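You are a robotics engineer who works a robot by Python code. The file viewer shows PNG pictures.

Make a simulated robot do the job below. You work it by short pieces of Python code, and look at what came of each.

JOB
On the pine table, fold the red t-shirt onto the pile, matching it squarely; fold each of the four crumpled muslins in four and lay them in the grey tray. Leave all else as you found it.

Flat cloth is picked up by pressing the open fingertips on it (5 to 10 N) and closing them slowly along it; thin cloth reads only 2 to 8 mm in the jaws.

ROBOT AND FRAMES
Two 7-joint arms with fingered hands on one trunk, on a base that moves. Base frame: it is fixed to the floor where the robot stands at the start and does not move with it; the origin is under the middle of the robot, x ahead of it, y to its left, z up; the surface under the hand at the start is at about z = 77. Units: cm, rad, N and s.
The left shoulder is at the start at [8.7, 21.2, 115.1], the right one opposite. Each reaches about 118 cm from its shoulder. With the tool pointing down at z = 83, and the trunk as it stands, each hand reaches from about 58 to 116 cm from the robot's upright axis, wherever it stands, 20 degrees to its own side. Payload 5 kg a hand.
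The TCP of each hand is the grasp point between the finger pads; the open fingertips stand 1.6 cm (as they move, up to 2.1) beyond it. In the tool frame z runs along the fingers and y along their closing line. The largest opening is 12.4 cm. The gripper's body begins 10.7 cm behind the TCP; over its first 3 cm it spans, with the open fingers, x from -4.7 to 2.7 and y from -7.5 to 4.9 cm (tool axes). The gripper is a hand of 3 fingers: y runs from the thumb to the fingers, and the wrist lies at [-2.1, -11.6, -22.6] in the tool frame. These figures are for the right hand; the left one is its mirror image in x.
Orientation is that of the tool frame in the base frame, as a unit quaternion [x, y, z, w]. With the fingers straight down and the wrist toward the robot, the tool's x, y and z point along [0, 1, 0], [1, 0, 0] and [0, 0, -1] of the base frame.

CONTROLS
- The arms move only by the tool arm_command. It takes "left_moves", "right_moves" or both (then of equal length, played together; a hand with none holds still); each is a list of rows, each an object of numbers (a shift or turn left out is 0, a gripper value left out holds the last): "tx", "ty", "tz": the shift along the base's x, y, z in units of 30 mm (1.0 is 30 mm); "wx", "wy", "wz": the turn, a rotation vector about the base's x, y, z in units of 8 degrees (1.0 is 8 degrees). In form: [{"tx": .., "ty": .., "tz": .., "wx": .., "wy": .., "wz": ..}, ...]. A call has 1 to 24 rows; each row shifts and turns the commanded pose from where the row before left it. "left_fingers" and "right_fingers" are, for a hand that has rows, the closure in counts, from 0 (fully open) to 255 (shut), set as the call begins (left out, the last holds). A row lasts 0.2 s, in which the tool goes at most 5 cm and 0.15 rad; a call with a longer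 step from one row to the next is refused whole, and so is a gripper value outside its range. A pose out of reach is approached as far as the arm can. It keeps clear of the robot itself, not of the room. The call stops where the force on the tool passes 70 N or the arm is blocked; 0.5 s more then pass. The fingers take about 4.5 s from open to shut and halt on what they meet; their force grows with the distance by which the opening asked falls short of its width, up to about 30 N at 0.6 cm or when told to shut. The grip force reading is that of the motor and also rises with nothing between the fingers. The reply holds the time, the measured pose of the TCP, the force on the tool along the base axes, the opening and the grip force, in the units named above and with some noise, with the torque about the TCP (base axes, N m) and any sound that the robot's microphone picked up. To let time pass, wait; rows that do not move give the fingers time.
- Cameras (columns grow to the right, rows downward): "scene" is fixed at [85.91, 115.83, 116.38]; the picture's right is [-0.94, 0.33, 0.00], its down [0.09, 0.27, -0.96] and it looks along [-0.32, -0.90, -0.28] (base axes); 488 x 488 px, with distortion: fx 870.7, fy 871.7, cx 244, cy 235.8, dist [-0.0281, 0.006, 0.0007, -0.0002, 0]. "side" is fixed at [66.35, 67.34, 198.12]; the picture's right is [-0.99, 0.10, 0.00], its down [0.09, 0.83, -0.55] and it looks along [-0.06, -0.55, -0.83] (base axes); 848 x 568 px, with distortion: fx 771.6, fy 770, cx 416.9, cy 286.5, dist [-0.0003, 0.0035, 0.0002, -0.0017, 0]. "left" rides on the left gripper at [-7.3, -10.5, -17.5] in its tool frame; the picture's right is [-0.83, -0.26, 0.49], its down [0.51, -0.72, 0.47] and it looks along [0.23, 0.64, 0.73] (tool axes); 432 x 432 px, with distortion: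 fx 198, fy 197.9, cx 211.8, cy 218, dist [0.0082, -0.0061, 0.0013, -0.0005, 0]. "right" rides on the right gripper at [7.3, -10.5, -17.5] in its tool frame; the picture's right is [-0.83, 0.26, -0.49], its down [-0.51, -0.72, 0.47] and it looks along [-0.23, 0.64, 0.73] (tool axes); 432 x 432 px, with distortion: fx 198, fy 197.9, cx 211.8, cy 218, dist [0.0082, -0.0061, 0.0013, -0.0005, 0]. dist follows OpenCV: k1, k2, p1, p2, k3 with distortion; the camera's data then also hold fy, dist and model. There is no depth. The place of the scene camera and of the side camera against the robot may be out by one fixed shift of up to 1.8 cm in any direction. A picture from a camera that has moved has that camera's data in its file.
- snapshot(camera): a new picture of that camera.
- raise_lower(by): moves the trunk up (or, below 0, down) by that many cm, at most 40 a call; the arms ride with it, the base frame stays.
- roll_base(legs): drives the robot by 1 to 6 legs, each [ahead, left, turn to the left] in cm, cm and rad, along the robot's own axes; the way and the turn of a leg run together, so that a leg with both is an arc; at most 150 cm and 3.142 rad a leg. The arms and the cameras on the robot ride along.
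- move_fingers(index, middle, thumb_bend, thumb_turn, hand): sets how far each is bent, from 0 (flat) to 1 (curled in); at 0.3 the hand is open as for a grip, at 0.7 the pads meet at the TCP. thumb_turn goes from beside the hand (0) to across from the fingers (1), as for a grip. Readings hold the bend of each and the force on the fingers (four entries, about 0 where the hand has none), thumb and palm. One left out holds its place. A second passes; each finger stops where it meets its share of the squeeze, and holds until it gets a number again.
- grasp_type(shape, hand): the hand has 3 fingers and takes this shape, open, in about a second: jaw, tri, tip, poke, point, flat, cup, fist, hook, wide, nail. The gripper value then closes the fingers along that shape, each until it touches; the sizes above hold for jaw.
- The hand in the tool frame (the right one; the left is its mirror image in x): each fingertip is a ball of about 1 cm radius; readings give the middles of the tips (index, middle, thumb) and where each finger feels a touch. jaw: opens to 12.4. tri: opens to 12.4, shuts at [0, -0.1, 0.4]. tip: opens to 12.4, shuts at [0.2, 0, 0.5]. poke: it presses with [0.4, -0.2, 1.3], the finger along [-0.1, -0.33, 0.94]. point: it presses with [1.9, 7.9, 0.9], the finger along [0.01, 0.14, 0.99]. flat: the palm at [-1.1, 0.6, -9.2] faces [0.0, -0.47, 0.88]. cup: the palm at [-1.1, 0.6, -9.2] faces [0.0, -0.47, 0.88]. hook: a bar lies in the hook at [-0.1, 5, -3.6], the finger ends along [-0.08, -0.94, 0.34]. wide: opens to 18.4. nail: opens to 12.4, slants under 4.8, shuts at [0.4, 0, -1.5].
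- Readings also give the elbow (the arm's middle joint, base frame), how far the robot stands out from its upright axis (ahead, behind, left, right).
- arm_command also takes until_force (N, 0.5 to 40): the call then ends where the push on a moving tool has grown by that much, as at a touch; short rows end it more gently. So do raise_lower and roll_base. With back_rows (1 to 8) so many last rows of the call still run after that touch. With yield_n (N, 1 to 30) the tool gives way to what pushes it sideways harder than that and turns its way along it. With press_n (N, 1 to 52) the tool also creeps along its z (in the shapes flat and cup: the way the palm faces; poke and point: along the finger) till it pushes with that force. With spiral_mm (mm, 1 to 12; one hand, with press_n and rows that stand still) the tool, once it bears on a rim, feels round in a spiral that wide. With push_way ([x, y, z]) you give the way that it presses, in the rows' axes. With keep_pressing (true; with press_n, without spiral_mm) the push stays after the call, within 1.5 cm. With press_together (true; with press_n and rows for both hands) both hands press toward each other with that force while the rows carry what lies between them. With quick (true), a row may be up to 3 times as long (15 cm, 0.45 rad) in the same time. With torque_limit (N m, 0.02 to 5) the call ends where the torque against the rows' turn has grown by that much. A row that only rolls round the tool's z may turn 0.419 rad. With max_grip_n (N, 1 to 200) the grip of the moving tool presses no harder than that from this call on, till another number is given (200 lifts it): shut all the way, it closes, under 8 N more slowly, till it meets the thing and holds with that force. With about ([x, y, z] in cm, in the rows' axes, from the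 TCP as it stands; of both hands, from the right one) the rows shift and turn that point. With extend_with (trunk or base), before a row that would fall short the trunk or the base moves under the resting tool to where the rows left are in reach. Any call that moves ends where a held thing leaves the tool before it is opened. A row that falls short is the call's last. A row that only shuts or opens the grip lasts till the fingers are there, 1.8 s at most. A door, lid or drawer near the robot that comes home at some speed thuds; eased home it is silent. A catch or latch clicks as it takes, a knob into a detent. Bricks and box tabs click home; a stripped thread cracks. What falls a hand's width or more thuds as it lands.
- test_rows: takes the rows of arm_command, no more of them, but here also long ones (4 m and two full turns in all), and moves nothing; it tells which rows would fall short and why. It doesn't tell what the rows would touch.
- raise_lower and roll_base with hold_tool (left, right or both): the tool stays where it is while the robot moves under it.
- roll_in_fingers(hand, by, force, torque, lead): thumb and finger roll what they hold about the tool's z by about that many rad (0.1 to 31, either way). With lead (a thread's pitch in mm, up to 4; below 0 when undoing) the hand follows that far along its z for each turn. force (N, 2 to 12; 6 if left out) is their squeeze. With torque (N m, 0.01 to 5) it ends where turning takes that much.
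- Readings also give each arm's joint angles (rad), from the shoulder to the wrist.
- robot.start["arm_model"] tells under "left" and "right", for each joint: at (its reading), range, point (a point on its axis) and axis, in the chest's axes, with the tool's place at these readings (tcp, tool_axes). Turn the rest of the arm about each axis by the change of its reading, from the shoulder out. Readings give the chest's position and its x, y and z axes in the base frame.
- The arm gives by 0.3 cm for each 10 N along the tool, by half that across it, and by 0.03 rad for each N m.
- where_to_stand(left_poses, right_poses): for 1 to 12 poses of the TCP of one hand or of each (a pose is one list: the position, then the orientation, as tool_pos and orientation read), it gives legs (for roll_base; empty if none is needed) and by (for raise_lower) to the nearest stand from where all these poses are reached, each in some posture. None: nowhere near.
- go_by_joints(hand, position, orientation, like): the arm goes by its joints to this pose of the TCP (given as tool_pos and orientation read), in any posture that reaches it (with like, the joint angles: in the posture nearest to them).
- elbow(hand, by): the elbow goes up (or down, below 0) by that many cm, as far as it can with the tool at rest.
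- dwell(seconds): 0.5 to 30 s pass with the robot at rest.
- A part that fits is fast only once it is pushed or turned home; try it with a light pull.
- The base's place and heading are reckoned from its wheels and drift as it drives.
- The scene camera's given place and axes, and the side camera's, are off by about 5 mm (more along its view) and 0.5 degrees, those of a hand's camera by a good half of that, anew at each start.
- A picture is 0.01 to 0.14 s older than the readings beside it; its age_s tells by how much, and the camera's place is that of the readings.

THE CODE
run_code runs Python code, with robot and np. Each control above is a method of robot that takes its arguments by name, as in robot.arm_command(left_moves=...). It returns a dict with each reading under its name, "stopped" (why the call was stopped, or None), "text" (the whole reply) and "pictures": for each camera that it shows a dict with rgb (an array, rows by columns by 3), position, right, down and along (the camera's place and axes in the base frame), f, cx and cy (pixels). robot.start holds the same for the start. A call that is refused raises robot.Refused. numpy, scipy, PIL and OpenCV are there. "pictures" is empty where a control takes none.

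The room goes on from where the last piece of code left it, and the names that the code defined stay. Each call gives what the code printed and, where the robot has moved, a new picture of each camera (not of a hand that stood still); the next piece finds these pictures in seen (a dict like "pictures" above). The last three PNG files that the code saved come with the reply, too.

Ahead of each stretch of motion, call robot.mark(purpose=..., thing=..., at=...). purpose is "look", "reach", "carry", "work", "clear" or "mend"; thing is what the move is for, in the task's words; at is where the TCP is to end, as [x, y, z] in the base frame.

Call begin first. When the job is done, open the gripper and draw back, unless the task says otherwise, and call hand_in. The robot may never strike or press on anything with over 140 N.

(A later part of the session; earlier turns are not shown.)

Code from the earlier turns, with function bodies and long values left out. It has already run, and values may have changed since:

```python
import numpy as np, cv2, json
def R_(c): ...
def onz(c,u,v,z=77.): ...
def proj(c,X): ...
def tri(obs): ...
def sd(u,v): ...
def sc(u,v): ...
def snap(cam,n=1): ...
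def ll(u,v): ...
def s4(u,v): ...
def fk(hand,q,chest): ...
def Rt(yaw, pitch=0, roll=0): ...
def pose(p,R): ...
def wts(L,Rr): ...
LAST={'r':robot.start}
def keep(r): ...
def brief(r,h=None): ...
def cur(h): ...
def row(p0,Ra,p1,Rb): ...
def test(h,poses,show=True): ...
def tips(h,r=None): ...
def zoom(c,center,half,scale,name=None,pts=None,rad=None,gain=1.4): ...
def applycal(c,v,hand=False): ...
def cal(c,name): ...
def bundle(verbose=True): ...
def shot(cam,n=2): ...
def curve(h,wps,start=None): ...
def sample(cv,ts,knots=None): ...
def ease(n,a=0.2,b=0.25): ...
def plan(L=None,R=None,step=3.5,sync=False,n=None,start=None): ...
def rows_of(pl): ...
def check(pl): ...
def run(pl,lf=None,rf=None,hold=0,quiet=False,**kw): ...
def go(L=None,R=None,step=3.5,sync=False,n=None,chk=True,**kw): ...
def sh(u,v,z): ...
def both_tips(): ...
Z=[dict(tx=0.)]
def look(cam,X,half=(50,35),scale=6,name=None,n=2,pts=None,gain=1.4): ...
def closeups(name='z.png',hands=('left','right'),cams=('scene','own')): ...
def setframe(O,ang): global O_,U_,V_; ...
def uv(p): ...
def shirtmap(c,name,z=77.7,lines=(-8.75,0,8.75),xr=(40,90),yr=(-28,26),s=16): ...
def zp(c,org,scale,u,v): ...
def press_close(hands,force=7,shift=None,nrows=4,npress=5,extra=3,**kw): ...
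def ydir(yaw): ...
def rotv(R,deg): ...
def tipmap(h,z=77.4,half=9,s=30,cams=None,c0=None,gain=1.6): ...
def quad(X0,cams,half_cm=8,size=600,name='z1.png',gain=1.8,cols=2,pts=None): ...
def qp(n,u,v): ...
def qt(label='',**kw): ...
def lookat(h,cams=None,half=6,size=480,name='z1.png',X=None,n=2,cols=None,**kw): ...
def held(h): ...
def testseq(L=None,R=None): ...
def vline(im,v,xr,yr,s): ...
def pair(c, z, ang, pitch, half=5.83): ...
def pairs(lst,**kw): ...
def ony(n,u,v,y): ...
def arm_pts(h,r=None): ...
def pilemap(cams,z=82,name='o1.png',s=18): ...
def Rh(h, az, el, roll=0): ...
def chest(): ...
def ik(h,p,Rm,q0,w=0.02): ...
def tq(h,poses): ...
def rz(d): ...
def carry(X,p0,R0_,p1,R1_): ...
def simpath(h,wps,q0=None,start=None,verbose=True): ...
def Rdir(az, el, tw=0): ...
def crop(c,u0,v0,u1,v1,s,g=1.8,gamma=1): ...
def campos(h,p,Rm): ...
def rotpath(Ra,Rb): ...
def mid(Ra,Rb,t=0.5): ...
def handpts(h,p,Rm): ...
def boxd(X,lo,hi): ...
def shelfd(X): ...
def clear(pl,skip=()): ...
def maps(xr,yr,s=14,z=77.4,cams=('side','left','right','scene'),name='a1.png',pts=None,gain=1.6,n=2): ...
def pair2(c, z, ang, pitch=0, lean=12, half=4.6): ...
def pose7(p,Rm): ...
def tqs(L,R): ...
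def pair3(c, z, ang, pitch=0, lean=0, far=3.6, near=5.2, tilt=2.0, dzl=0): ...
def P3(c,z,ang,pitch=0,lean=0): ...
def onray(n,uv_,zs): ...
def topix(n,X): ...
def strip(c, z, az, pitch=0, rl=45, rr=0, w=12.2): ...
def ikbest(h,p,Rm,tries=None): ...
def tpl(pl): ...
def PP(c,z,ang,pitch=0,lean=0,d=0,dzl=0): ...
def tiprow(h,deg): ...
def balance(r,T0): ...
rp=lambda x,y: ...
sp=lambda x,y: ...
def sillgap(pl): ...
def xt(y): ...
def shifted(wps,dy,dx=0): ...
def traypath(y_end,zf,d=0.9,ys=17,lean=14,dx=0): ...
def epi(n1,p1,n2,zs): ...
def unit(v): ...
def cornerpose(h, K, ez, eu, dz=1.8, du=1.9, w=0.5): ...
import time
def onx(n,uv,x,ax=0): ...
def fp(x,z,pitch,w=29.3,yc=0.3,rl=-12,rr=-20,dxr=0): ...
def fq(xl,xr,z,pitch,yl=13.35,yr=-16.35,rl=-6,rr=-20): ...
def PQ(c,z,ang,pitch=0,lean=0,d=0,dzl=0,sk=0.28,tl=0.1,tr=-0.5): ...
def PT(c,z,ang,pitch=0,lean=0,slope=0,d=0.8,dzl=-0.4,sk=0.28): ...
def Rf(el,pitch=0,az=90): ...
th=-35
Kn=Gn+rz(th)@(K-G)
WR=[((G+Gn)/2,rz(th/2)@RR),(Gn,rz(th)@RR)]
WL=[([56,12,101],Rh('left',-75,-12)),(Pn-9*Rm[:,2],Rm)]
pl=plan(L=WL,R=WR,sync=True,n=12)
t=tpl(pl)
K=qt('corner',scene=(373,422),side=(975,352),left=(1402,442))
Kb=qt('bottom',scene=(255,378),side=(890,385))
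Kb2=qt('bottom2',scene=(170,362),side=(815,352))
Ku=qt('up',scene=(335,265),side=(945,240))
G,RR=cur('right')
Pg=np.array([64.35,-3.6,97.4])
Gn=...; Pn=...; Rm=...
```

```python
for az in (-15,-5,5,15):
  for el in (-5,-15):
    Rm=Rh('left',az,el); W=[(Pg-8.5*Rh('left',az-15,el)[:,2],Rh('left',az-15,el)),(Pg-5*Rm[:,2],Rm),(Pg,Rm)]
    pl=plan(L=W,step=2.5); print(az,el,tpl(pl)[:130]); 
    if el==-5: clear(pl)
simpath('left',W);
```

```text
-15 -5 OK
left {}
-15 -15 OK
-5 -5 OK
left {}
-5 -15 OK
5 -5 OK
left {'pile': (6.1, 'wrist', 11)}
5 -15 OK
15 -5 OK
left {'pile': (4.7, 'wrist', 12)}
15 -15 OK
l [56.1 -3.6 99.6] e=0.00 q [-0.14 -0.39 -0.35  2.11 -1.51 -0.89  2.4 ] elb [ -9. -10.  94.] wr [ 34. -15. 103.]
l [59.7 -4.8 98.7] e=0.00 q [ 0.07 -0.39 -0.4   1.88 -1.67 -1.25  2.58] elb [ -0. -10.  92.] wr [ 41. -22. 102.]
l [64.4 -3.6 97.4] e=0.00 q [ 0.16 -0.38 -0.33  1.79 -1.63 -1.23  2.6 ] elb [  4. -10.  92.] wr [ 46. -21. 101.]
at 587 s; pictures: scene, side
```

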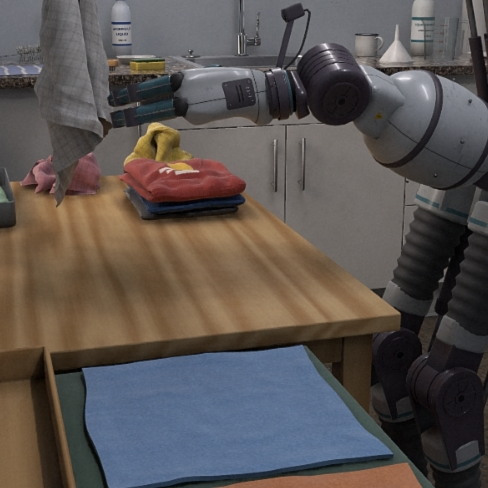

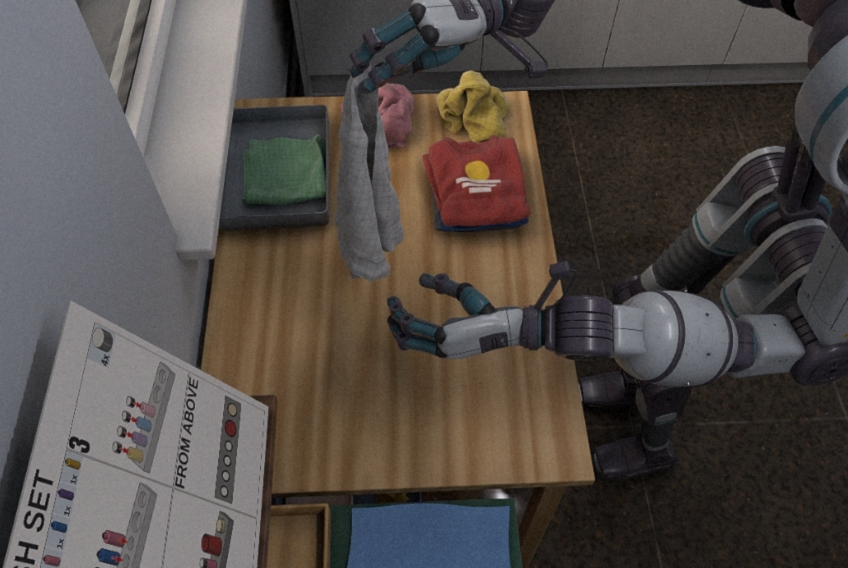

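```python
Rm=Rh('left',-2,-3,0)
for s in (18,-18):
    Q=Rh('left',-2,-3,s)
    if Q[2,1]>0: Rm=Q   # thumb side low
print(Rm.round(2))
Pg=np.array([64.2,-3.9,97.6])
W=[([57.5,-0.5,98.5],mid(cur('left')[1],Rm,0.6)),([59.5,-4.0,95.9],Rm),([63.3,-4.1,96.0],Rm),(Pg,Rm)]
pl=plan(L=W,step=2.2); t=tpl(pl); print(t); clear(pl)
if t=='OK':
    r=run(pl,lf=178,hold=1)
    cams={c:shot(c,3) for c in ('scene','side','left')}
    quad(Pg,cams,half_cm=7,size=600,cols=3,gain=2.3,pts=np.array([Pg]))
```

```text
[[-0.04  0.05  1.  ]
 [ 0.31  0.95 -0.03]
 [-0.95  0.31 -0.05]]
OK
left {'table': (6.9, 'wrist', 12), 'pile': (4.5, 'wrist', 13)}
t=592.9 stop=None 
 l p=[64.27, -3.9, 97.62] F=[-1.0, 0.9, 0.2] open=3.76 gf=0.1 ff=[0.0, 0.0, 0.1, 0.1, 0.0, 0.1] elb=[7.0, 15.0, 89.0]
at 593 s; pictures: scene, left, side, z1.png
```

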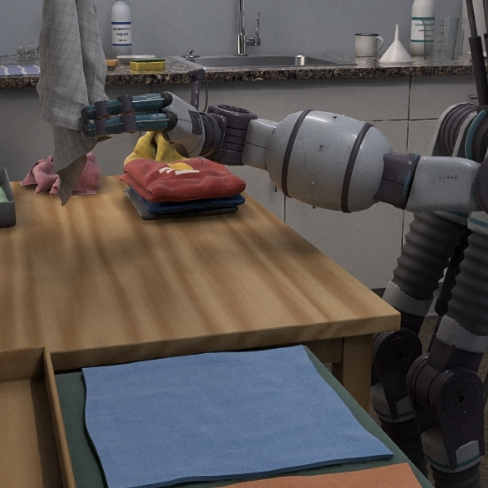

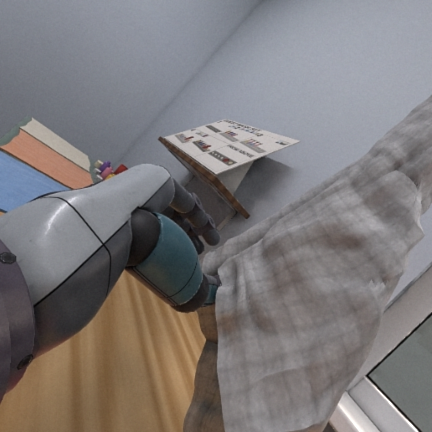

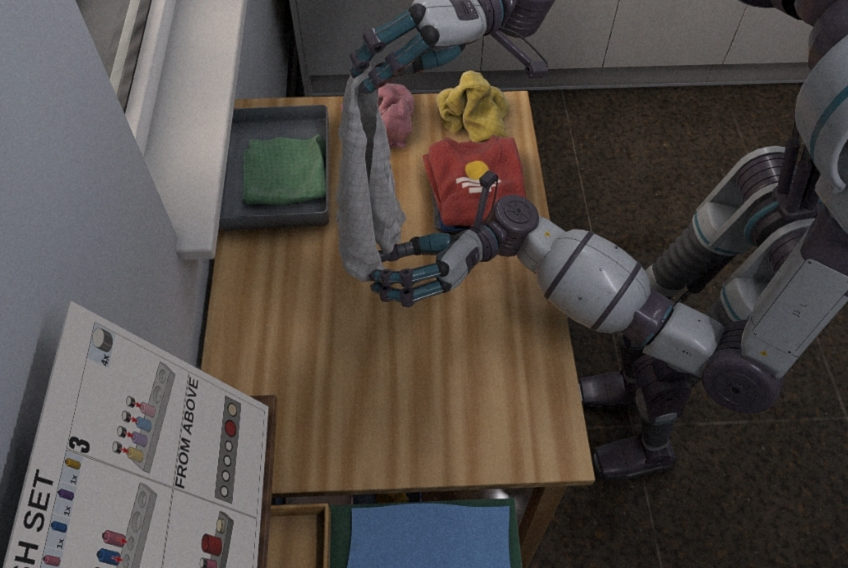

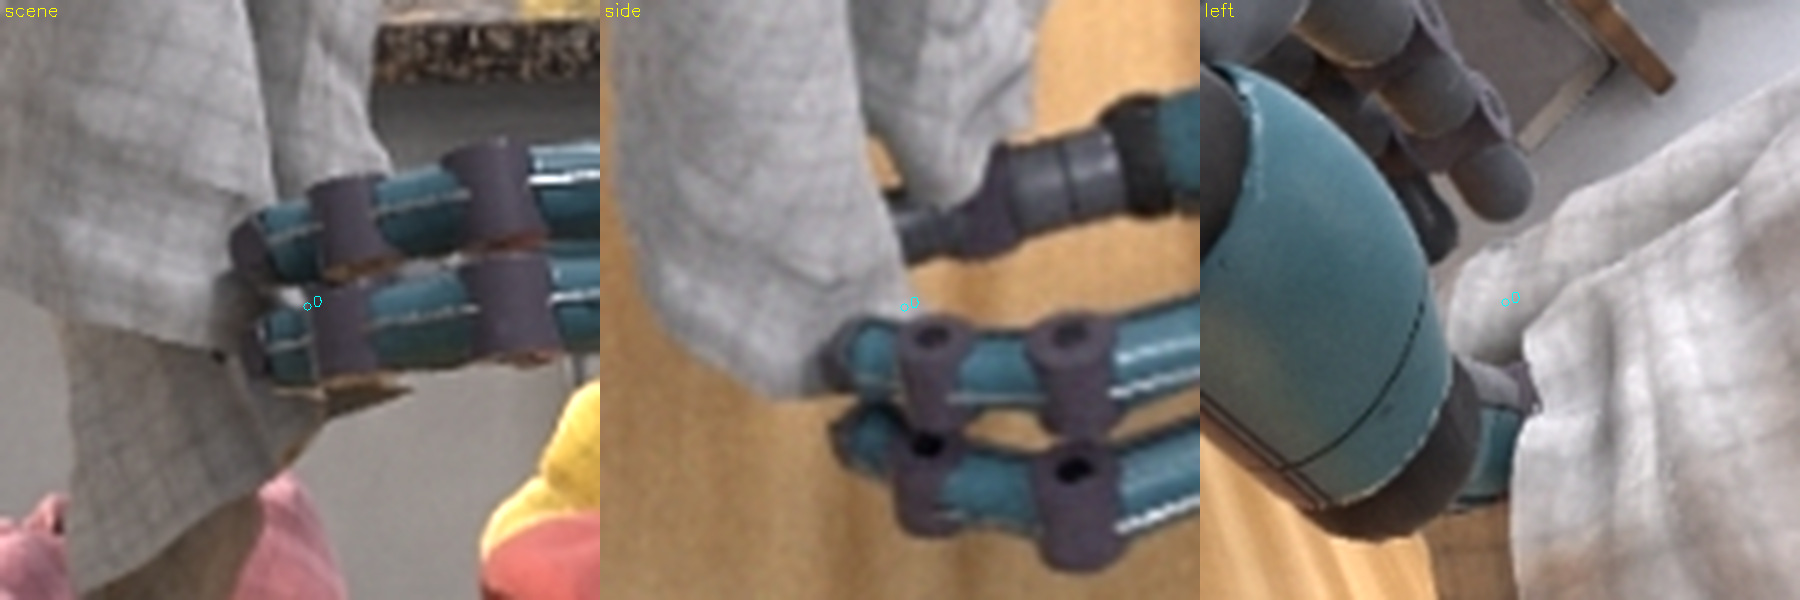

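```python
r=go(L=[(Pg+[1.1,0.6,0.1],Rm)],n=2,quiet=True)
r=keep(robot.arm_command(left_moves=Z*4,left_fingers=255)); brief(r,'left')
cams={c:shot(c,3) for c in ('scene','side','left')}
quad(Pg,cams,half_cm=7,size=600,cols=3,gain=2.3)
G,RR=cur('right'); pL,RL=cur('left'); print(np.linalg.norm(G-pL), r['right_joint angles'], r['left_joint angles'])
```

```text
t=597.1 stop=None 
 l p=[65.29, -3.28, 97.68] F=[-1.1, 0.7, 0.2] open=0.00 gf=29.7 ff=[0.1, 0.0, 0.0, 0.1, 0.0, 0.0] elb=[8.0, 15.0, 89.0]
33.2026565202244 [1.957, 0.831, -1.89, 2.381, 2.852, 1.105, -1.602] [0.269, 0.173, -0.675, 1.806, -1.491, -1.269, 2.714]
at 598 s; pictures: scene, left, side, z1.png
```

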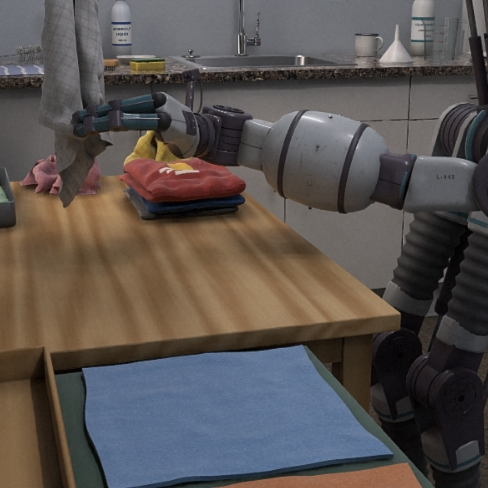

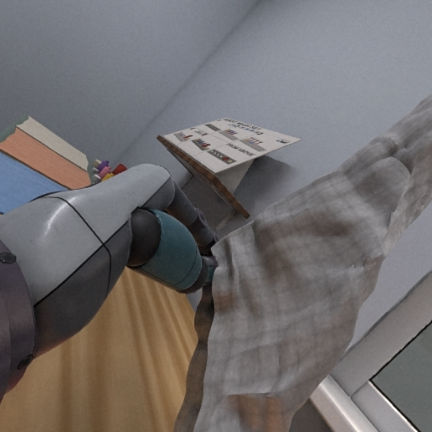

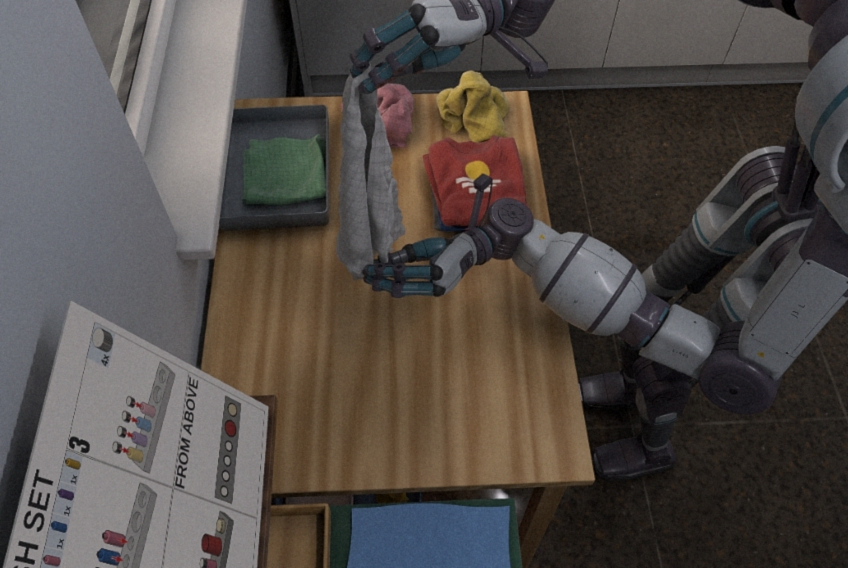

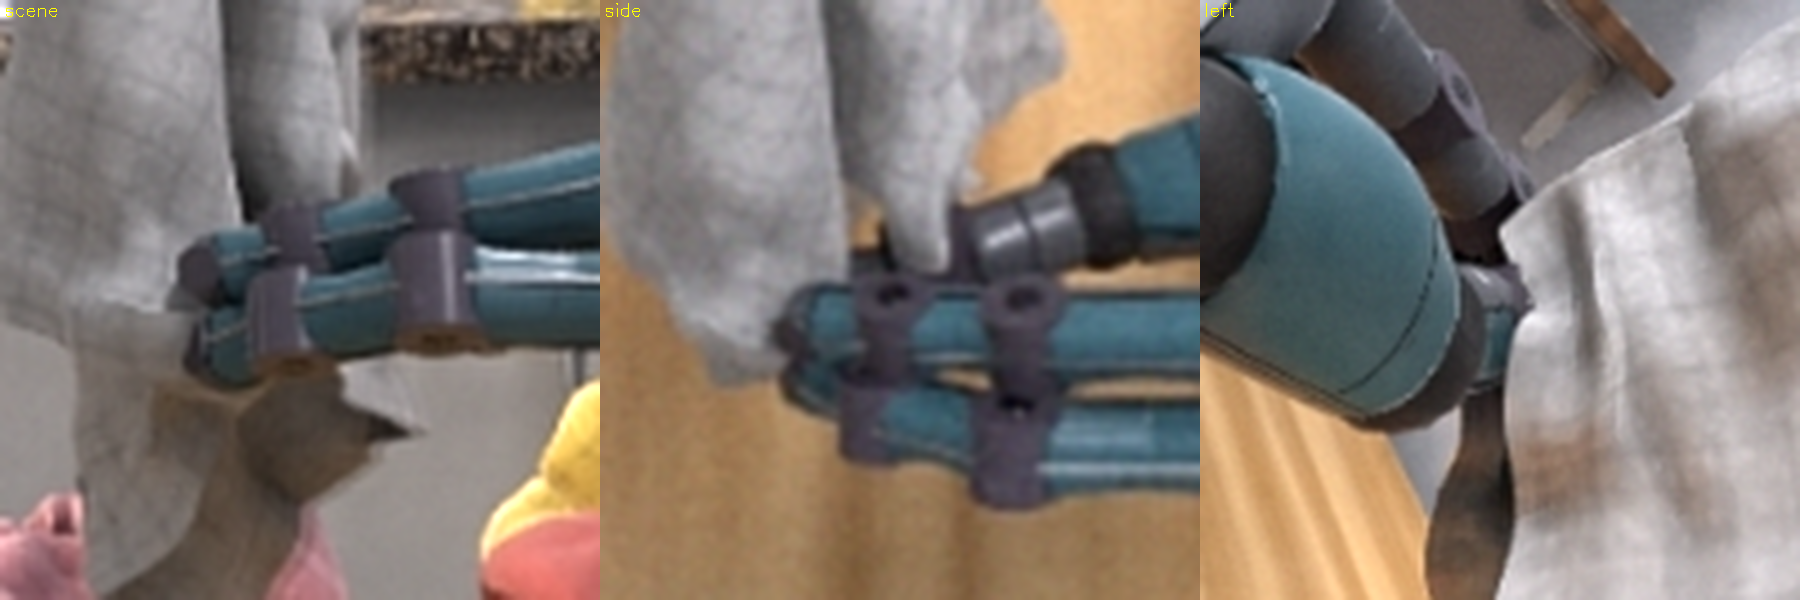

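```python
WR=[([62,-12,129],Rt(88,55,-35)),([59,-13,125],Rt(115,35,-35)),([56,-13.5,119],Rt(150,15,-42)),([53.5,-14.5,113],Rt(180,0,-50))]
WL=[([64,1,101],Rh('left',-30,-8)),([62,7,106],Rh('left',-70,-18)),([57,13,111],Rh('left',-102,-45)),([53.5,16,113],Rt(0,-4,-10))]
pl=plan(L=WL,R=WR,sync=True); print(tqs(WL,WR)); clear(pl); print(np.linalg.norm(pl['left'][0]-pl['right'][0],axis=1).round(1))
def ff(x,z,pl_,pr,yl=16.3,yr=-15.0,dx=0): return ([x,yl,z],Rt(0,pl_,-8)),([x+dx,yr,z],Rt(180,-pr,-50))
S=[ff(55,110.5,-3,0),ff(60,107.5,0,0),ff(66.3,101.8,0,0),ff(72.3,93,5,3),ff(68,90.5,10,5),ff(62,86,18,8),ff(57,81,22,10)]
print(tqs(WL+[s[0] for s in S],WR+[s[1] for s in S]))
clear(plan(L=[s[0] for s in S],R=[s[1] for s in S],sync=True,start={'left':(np.array(WL[-1][0],float),WL[-1][1]),'right':(np.array(WR[-1][0],float),WR[-1][1])}))
simpath('right',WR); simpath('left',WL);
```

```text
OK
left {'pile': (6.1, 'wrist', 0)}
right {}
[33.2 33.1 32.8 32.4 31.8 31.2 30.6 29.9 29.1 28.4 27.9 27.5 27.2 27.1
 27.2 27.5 28.  28.5 29.1 29.6 30.1 30.3 30.5]
OK
left {'shelf': (2.4, 'knuckle', 10), 'table': (5.7, 'thumb', 19)}
right {'sill': (6.8, 'cam', 11), 'wall': (7.1, 'wrist', 10), 'table': (5.6, 'knuckle', 19), 'pile': (0.2, 'knuckle', 19)}
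r [ 62. -12. 129.] e=0.00 q [ 1.66  1.06 -1.57  2.2   1.96  0.19 -0.83] elb [ 29. -73. 133.] wr [ 50. -34. 131.]
r [ 59. -13. 125.] e=0.00 q [ 1.32  0.95 -1.05  2.01  2.33 -0.7  -1.41] elb [ 30. -70. 125.] wr [ 58. -37. 134.]
r [ 56.  -13.5 119. ] e=0.00 q [ 1.34  0.82 -1.06  1.86  2.33 -1.23 -1.89] elb [ 35. -66. 123.] wr [ 63. -33. 134.]
r [ 53.5 -14.5 113. ] e=0.00 q [ 1.29  0.74 -1.07  1.79  2.27 -1.56 -2.41] elb [ 36. -63. 120.] wr [ 65. -30. 129.]
l [ 64.   1. 101.] e=0.00 q [ 0.22  0.52 -0.58  2.14 -0.78 -0.96  2.64] elb [ 6. 31. 94.] wr [ 39.   2. 102.]
l [ 62.   7. 106.] e=0.00 q [ 0.55  1.2  -0.78  2.14 -0.06 -0.27  2.55] elb [ 11.  53. 119.] wr [ 44.  24. 111.]
l [ 57.  13. 111.] e=1.43 q [ 2.39  1.3  -2.56  2.03 -0.57  0.34  2.99] elb [ 16.  55. 142.] wr [ 50.  33. 124.]
l [ 53.5  16.  113. ] e=17.55 q [ 2.46  1.31 -2.56  1.94 -0.89  0.52  2.99] elb [ 15.  55. 143.] wr [ 53.  37. 128.]
at 598 s; pictures: scene, side
```

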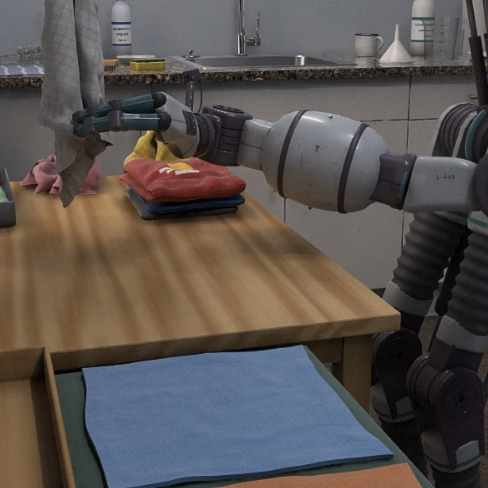

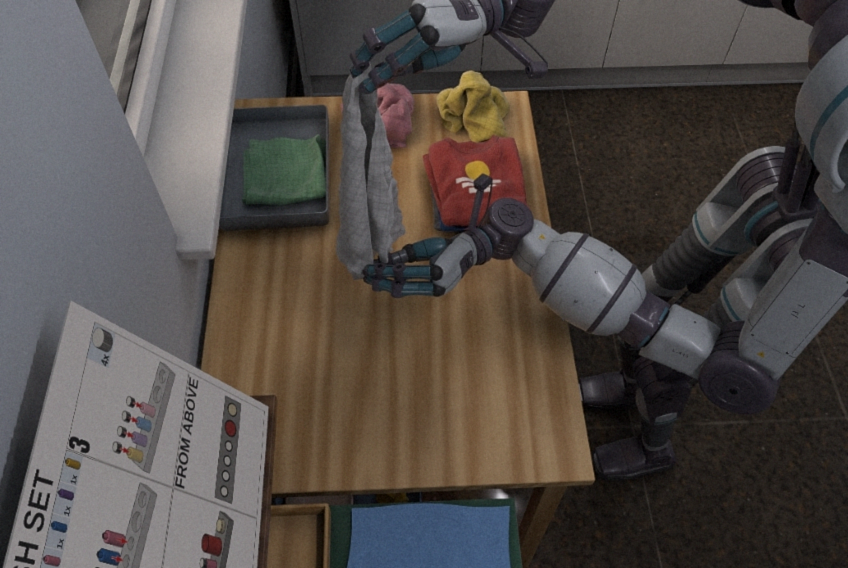

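```python
t=tpl(pl); print(t)
if t=='OK':
    robot.mark(purpose='work',thing='white muslin',at=[53.5,16,113])
    r=run(pl,hold=3)
    time.sleep(2)
    cams={c:shot(c,2) for c in ('scene','side','left','right')}
    quad(np.array([53.5,0,99.]),cams,half_cm=24,size=800)
    print(r['right_joint angles'], r['left_joint angles'])
```

```text
OK
t=606.2 stop=None 
 l p=[53.51, 16.0, 113.01] F=[-0.7, 0.3, -0.1] open=0.00 gf=29.8 ff=[0.1, 0.0, 0.0, 0.0, 0.0, 0.0] elb=[15.0, 55.0, 140.0] 
 r p=[53.46, -14.55, 113.01] F=[-0.4, -0.5, 0.6] open=0.00 gf=30.5 ff=[0.1, 0.0, 0.1, 0.0, 0.1, 0.0] elb=[36.0, -61.0, 117.0]
[1.197, 0.693, -0.935, 1.785, 2.206, -1.637, -2.349] [2.178, 1.36, -2.028, 2.323, 1.162, -1.038, 1.147]
at 607 s; pictures: scene, right, left, side, z1.png
```

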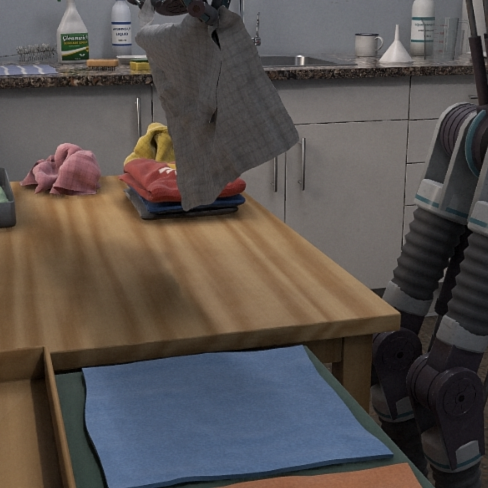

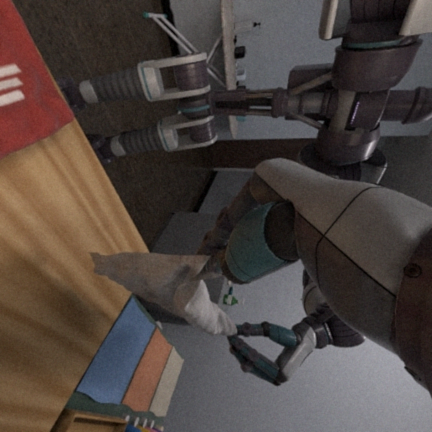

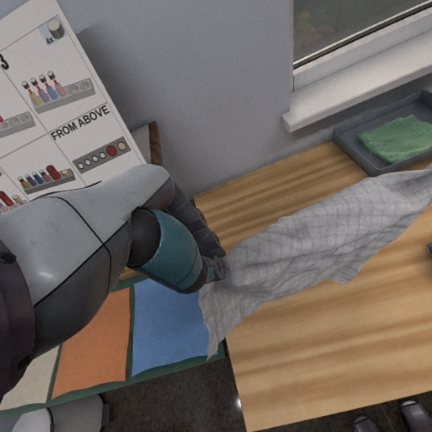

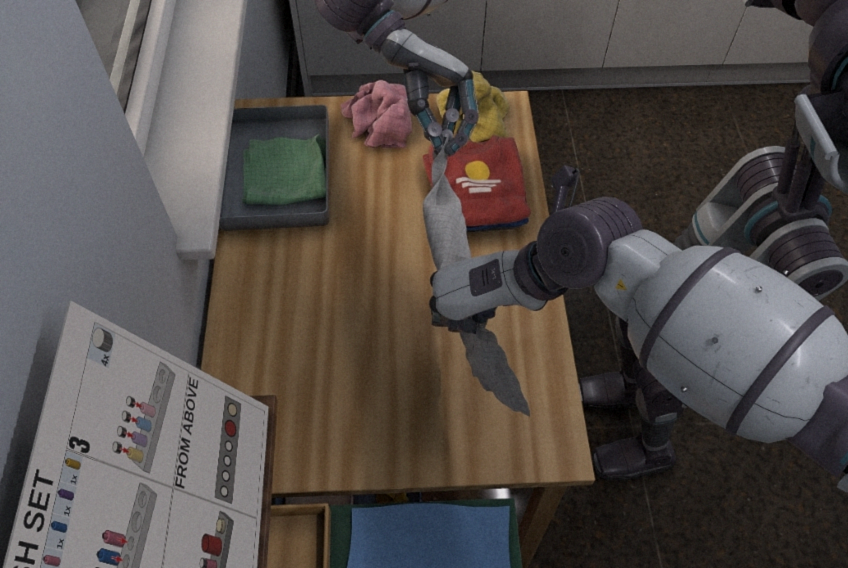

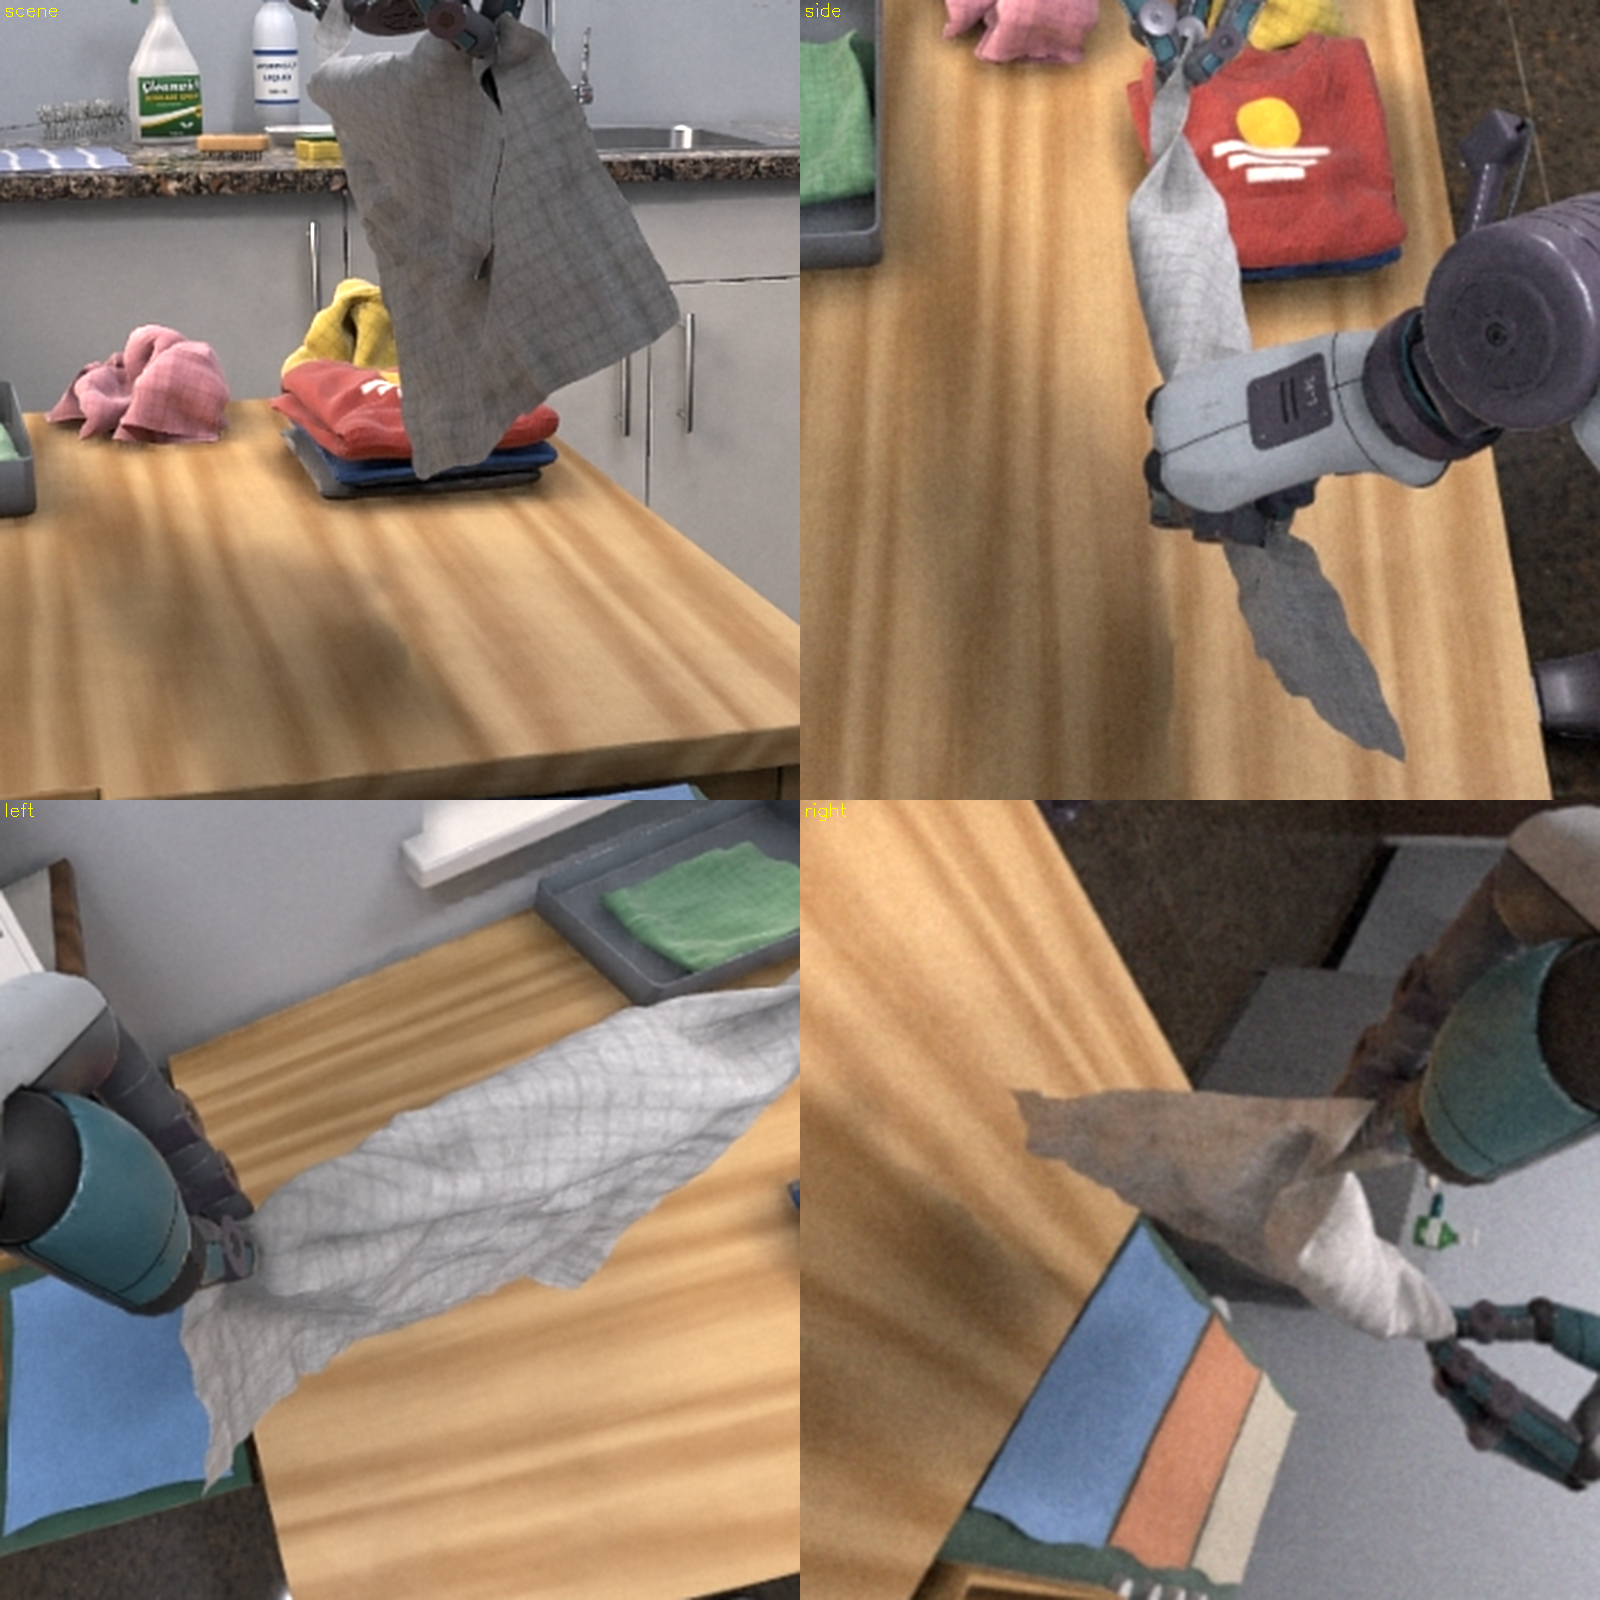

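```python
cams={c:shot(c,4) for c in ('scene','side','left','right')}
quad(np.array([52,16,111.]),cams,half_cm=8,size=800,gain=2.8)
print(r['left_fingertips'],r['left_bend'],r['left_finger forces'], r.get('left_touch'))
```

```text
[[-0.66, 0.5, 0.52], [1.05, 0.3, 0.49], [-0.21, -1.26, 0.46]] [0.7, 0.71, 0.7, 1.0] [0.1, 0.0, 0.0, 0.0, 0.0, 0.0] None
at 607 s; pictures: z1.png
```

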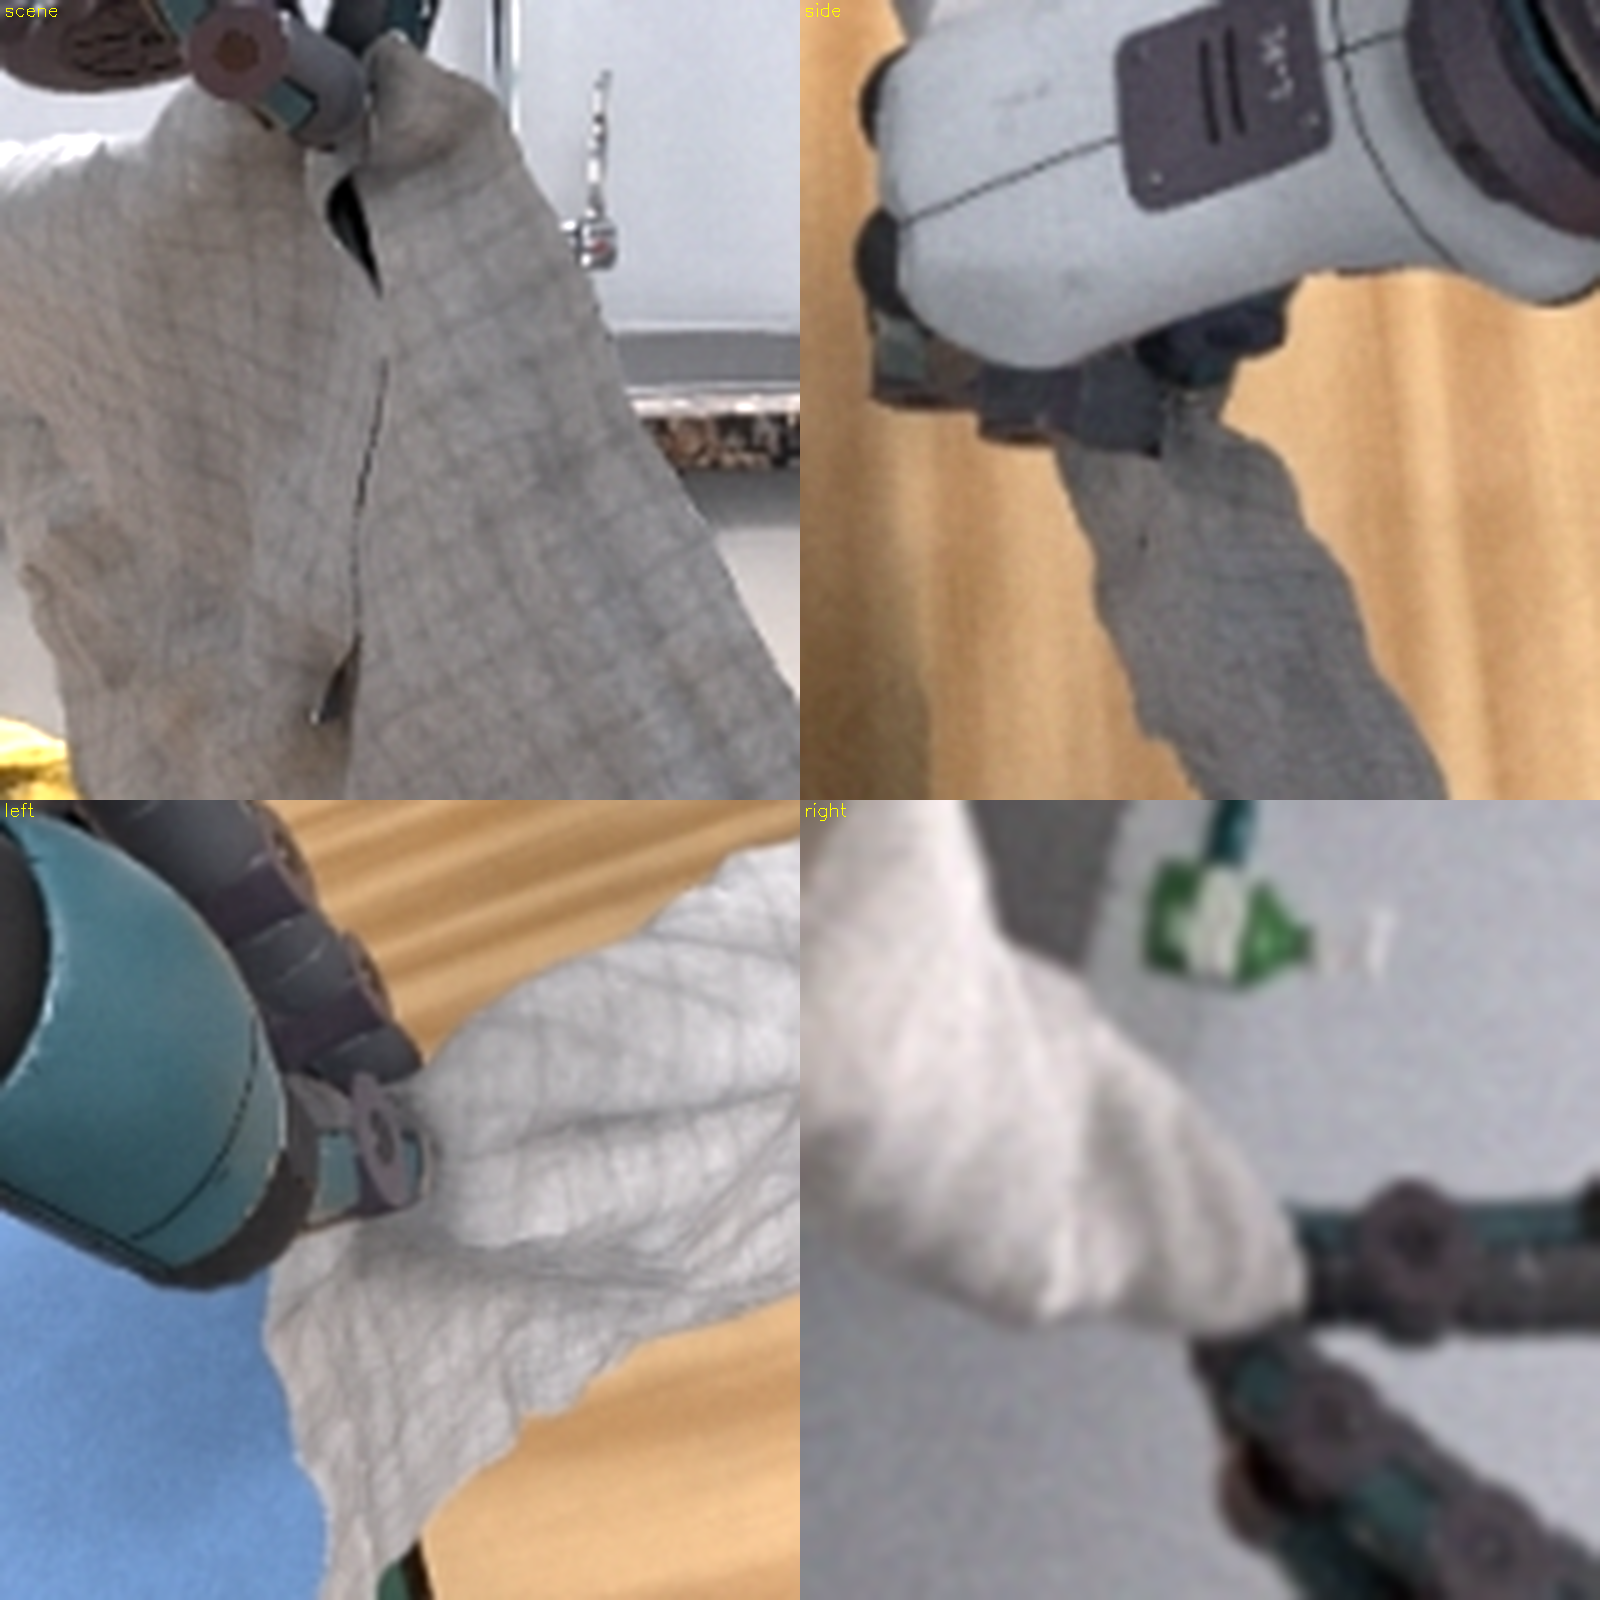

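```python
robot.mark(purpose='mend',thing='white muslin caught hem',at=[53.5,16,113])
r=keep(robot.move_fingers(middle=0.58,hand='left')); brief(r,'left'); print(r['left_fingertips'],r['left_bend'])
time.sleep(2)
cams={c:shot(c,2) for c in ('scene','side','left','right')}
quad(np.array([53.5,0,99.]),cams,half_cm=24,size=800)
```

```text
t=608.4 stop=None 
 l p=[53.52, 16.01, 112.99] F=[-0.8, 0.4, -0.2] open=0.17 gf=0.0 ff=[0.0, 0.0, 0.0, 0.1, 0.0, 0.0] elb=[15.0, 55.0, 140.0]
[[-0.75, 0.64, 0.63], [1.57, 2.77, 0.46], [0.31, -0.68, 0.27]] [0.7, 0.58, 0.7, 1.0]
at 611 s; pictures: scene, side, z1.png
```

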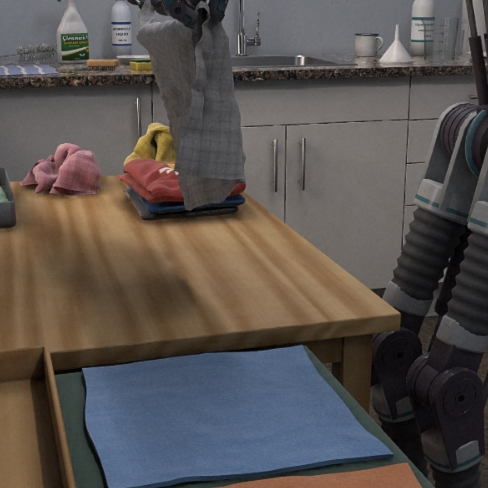

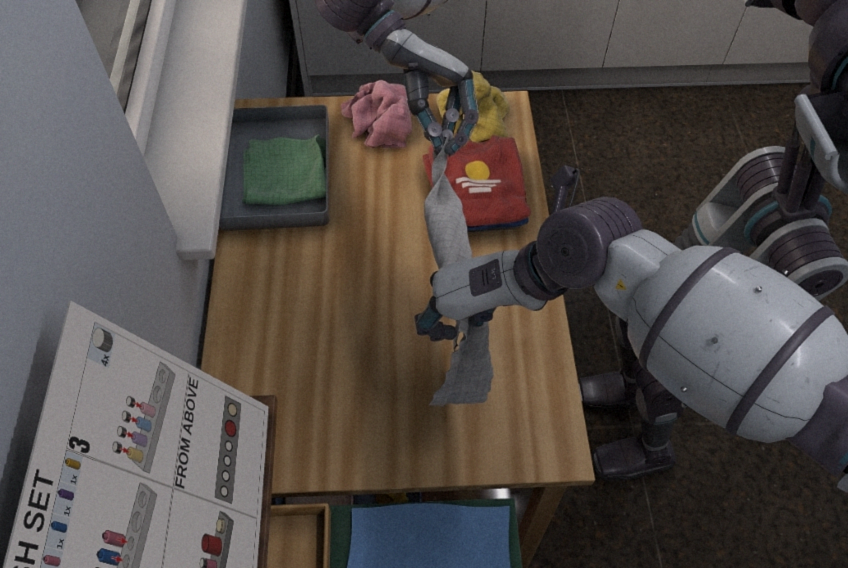

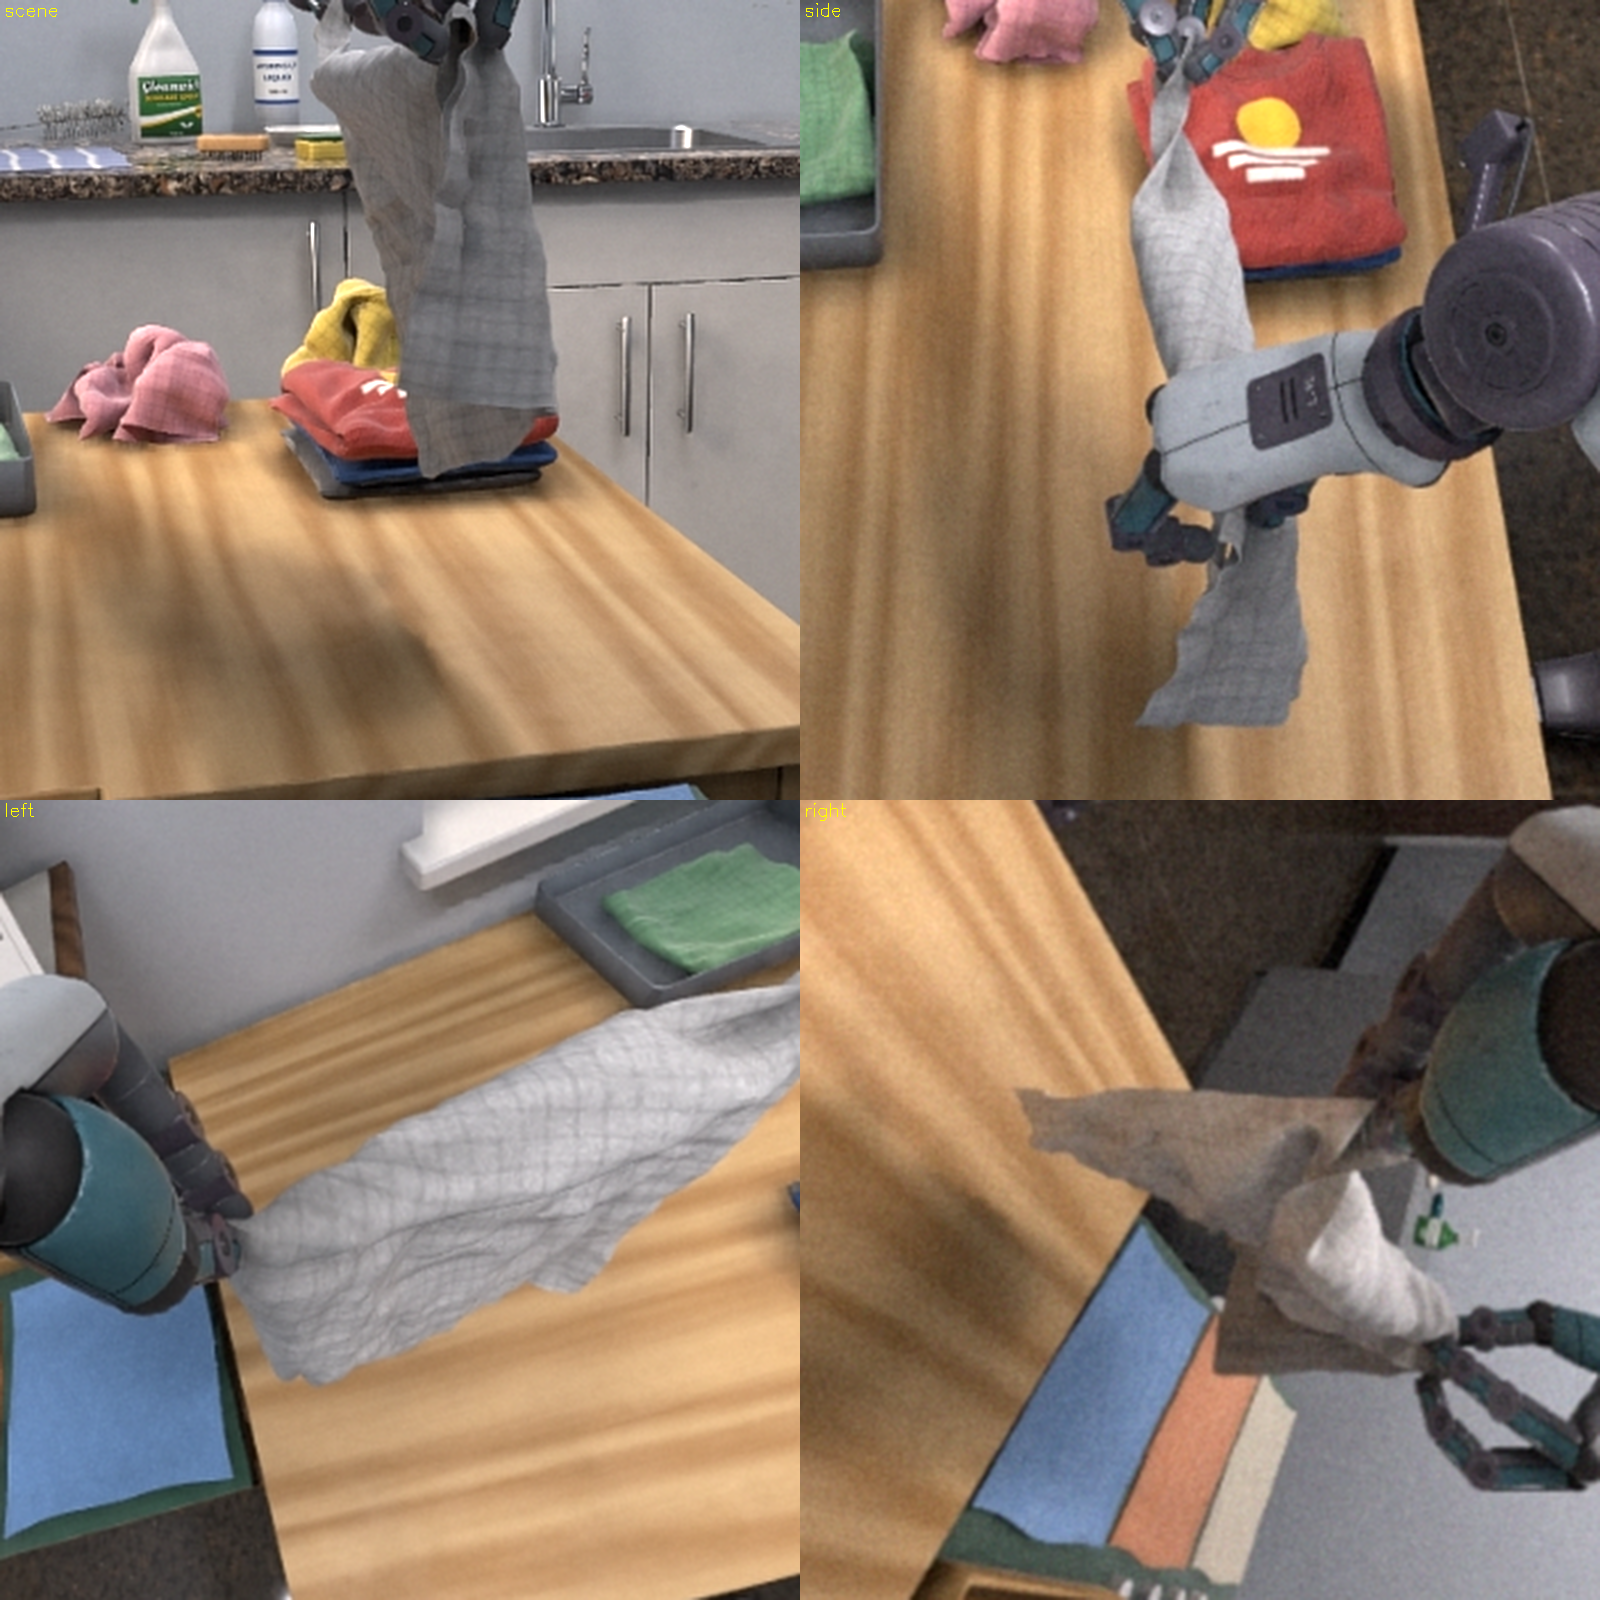

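```python
D=qt('D',scene=(425,478),right=(1015,1090),left=(585,1290))
E=qt('E',scene=(397,396),side=(1135,724),right=(1215,1372))
Ef=qt('E fold',scene=(557,410),side=(1288,724))
print(np.linalg.norm(D-cur('right')[0]),np.linalg.norm(E-cur('left')[0]))
```

```text
D [50.49 -3.92 84.42] [0.69 0.4  0.48]
E [59.37 18.91 94.97] [0.36 0.29 0.22]
E fold [50.63 18.88 93.34] [0.17 0.17]
30.65081075599795 19.166452462571154
at 611 s; pictures: none, as the robot has not moved
```

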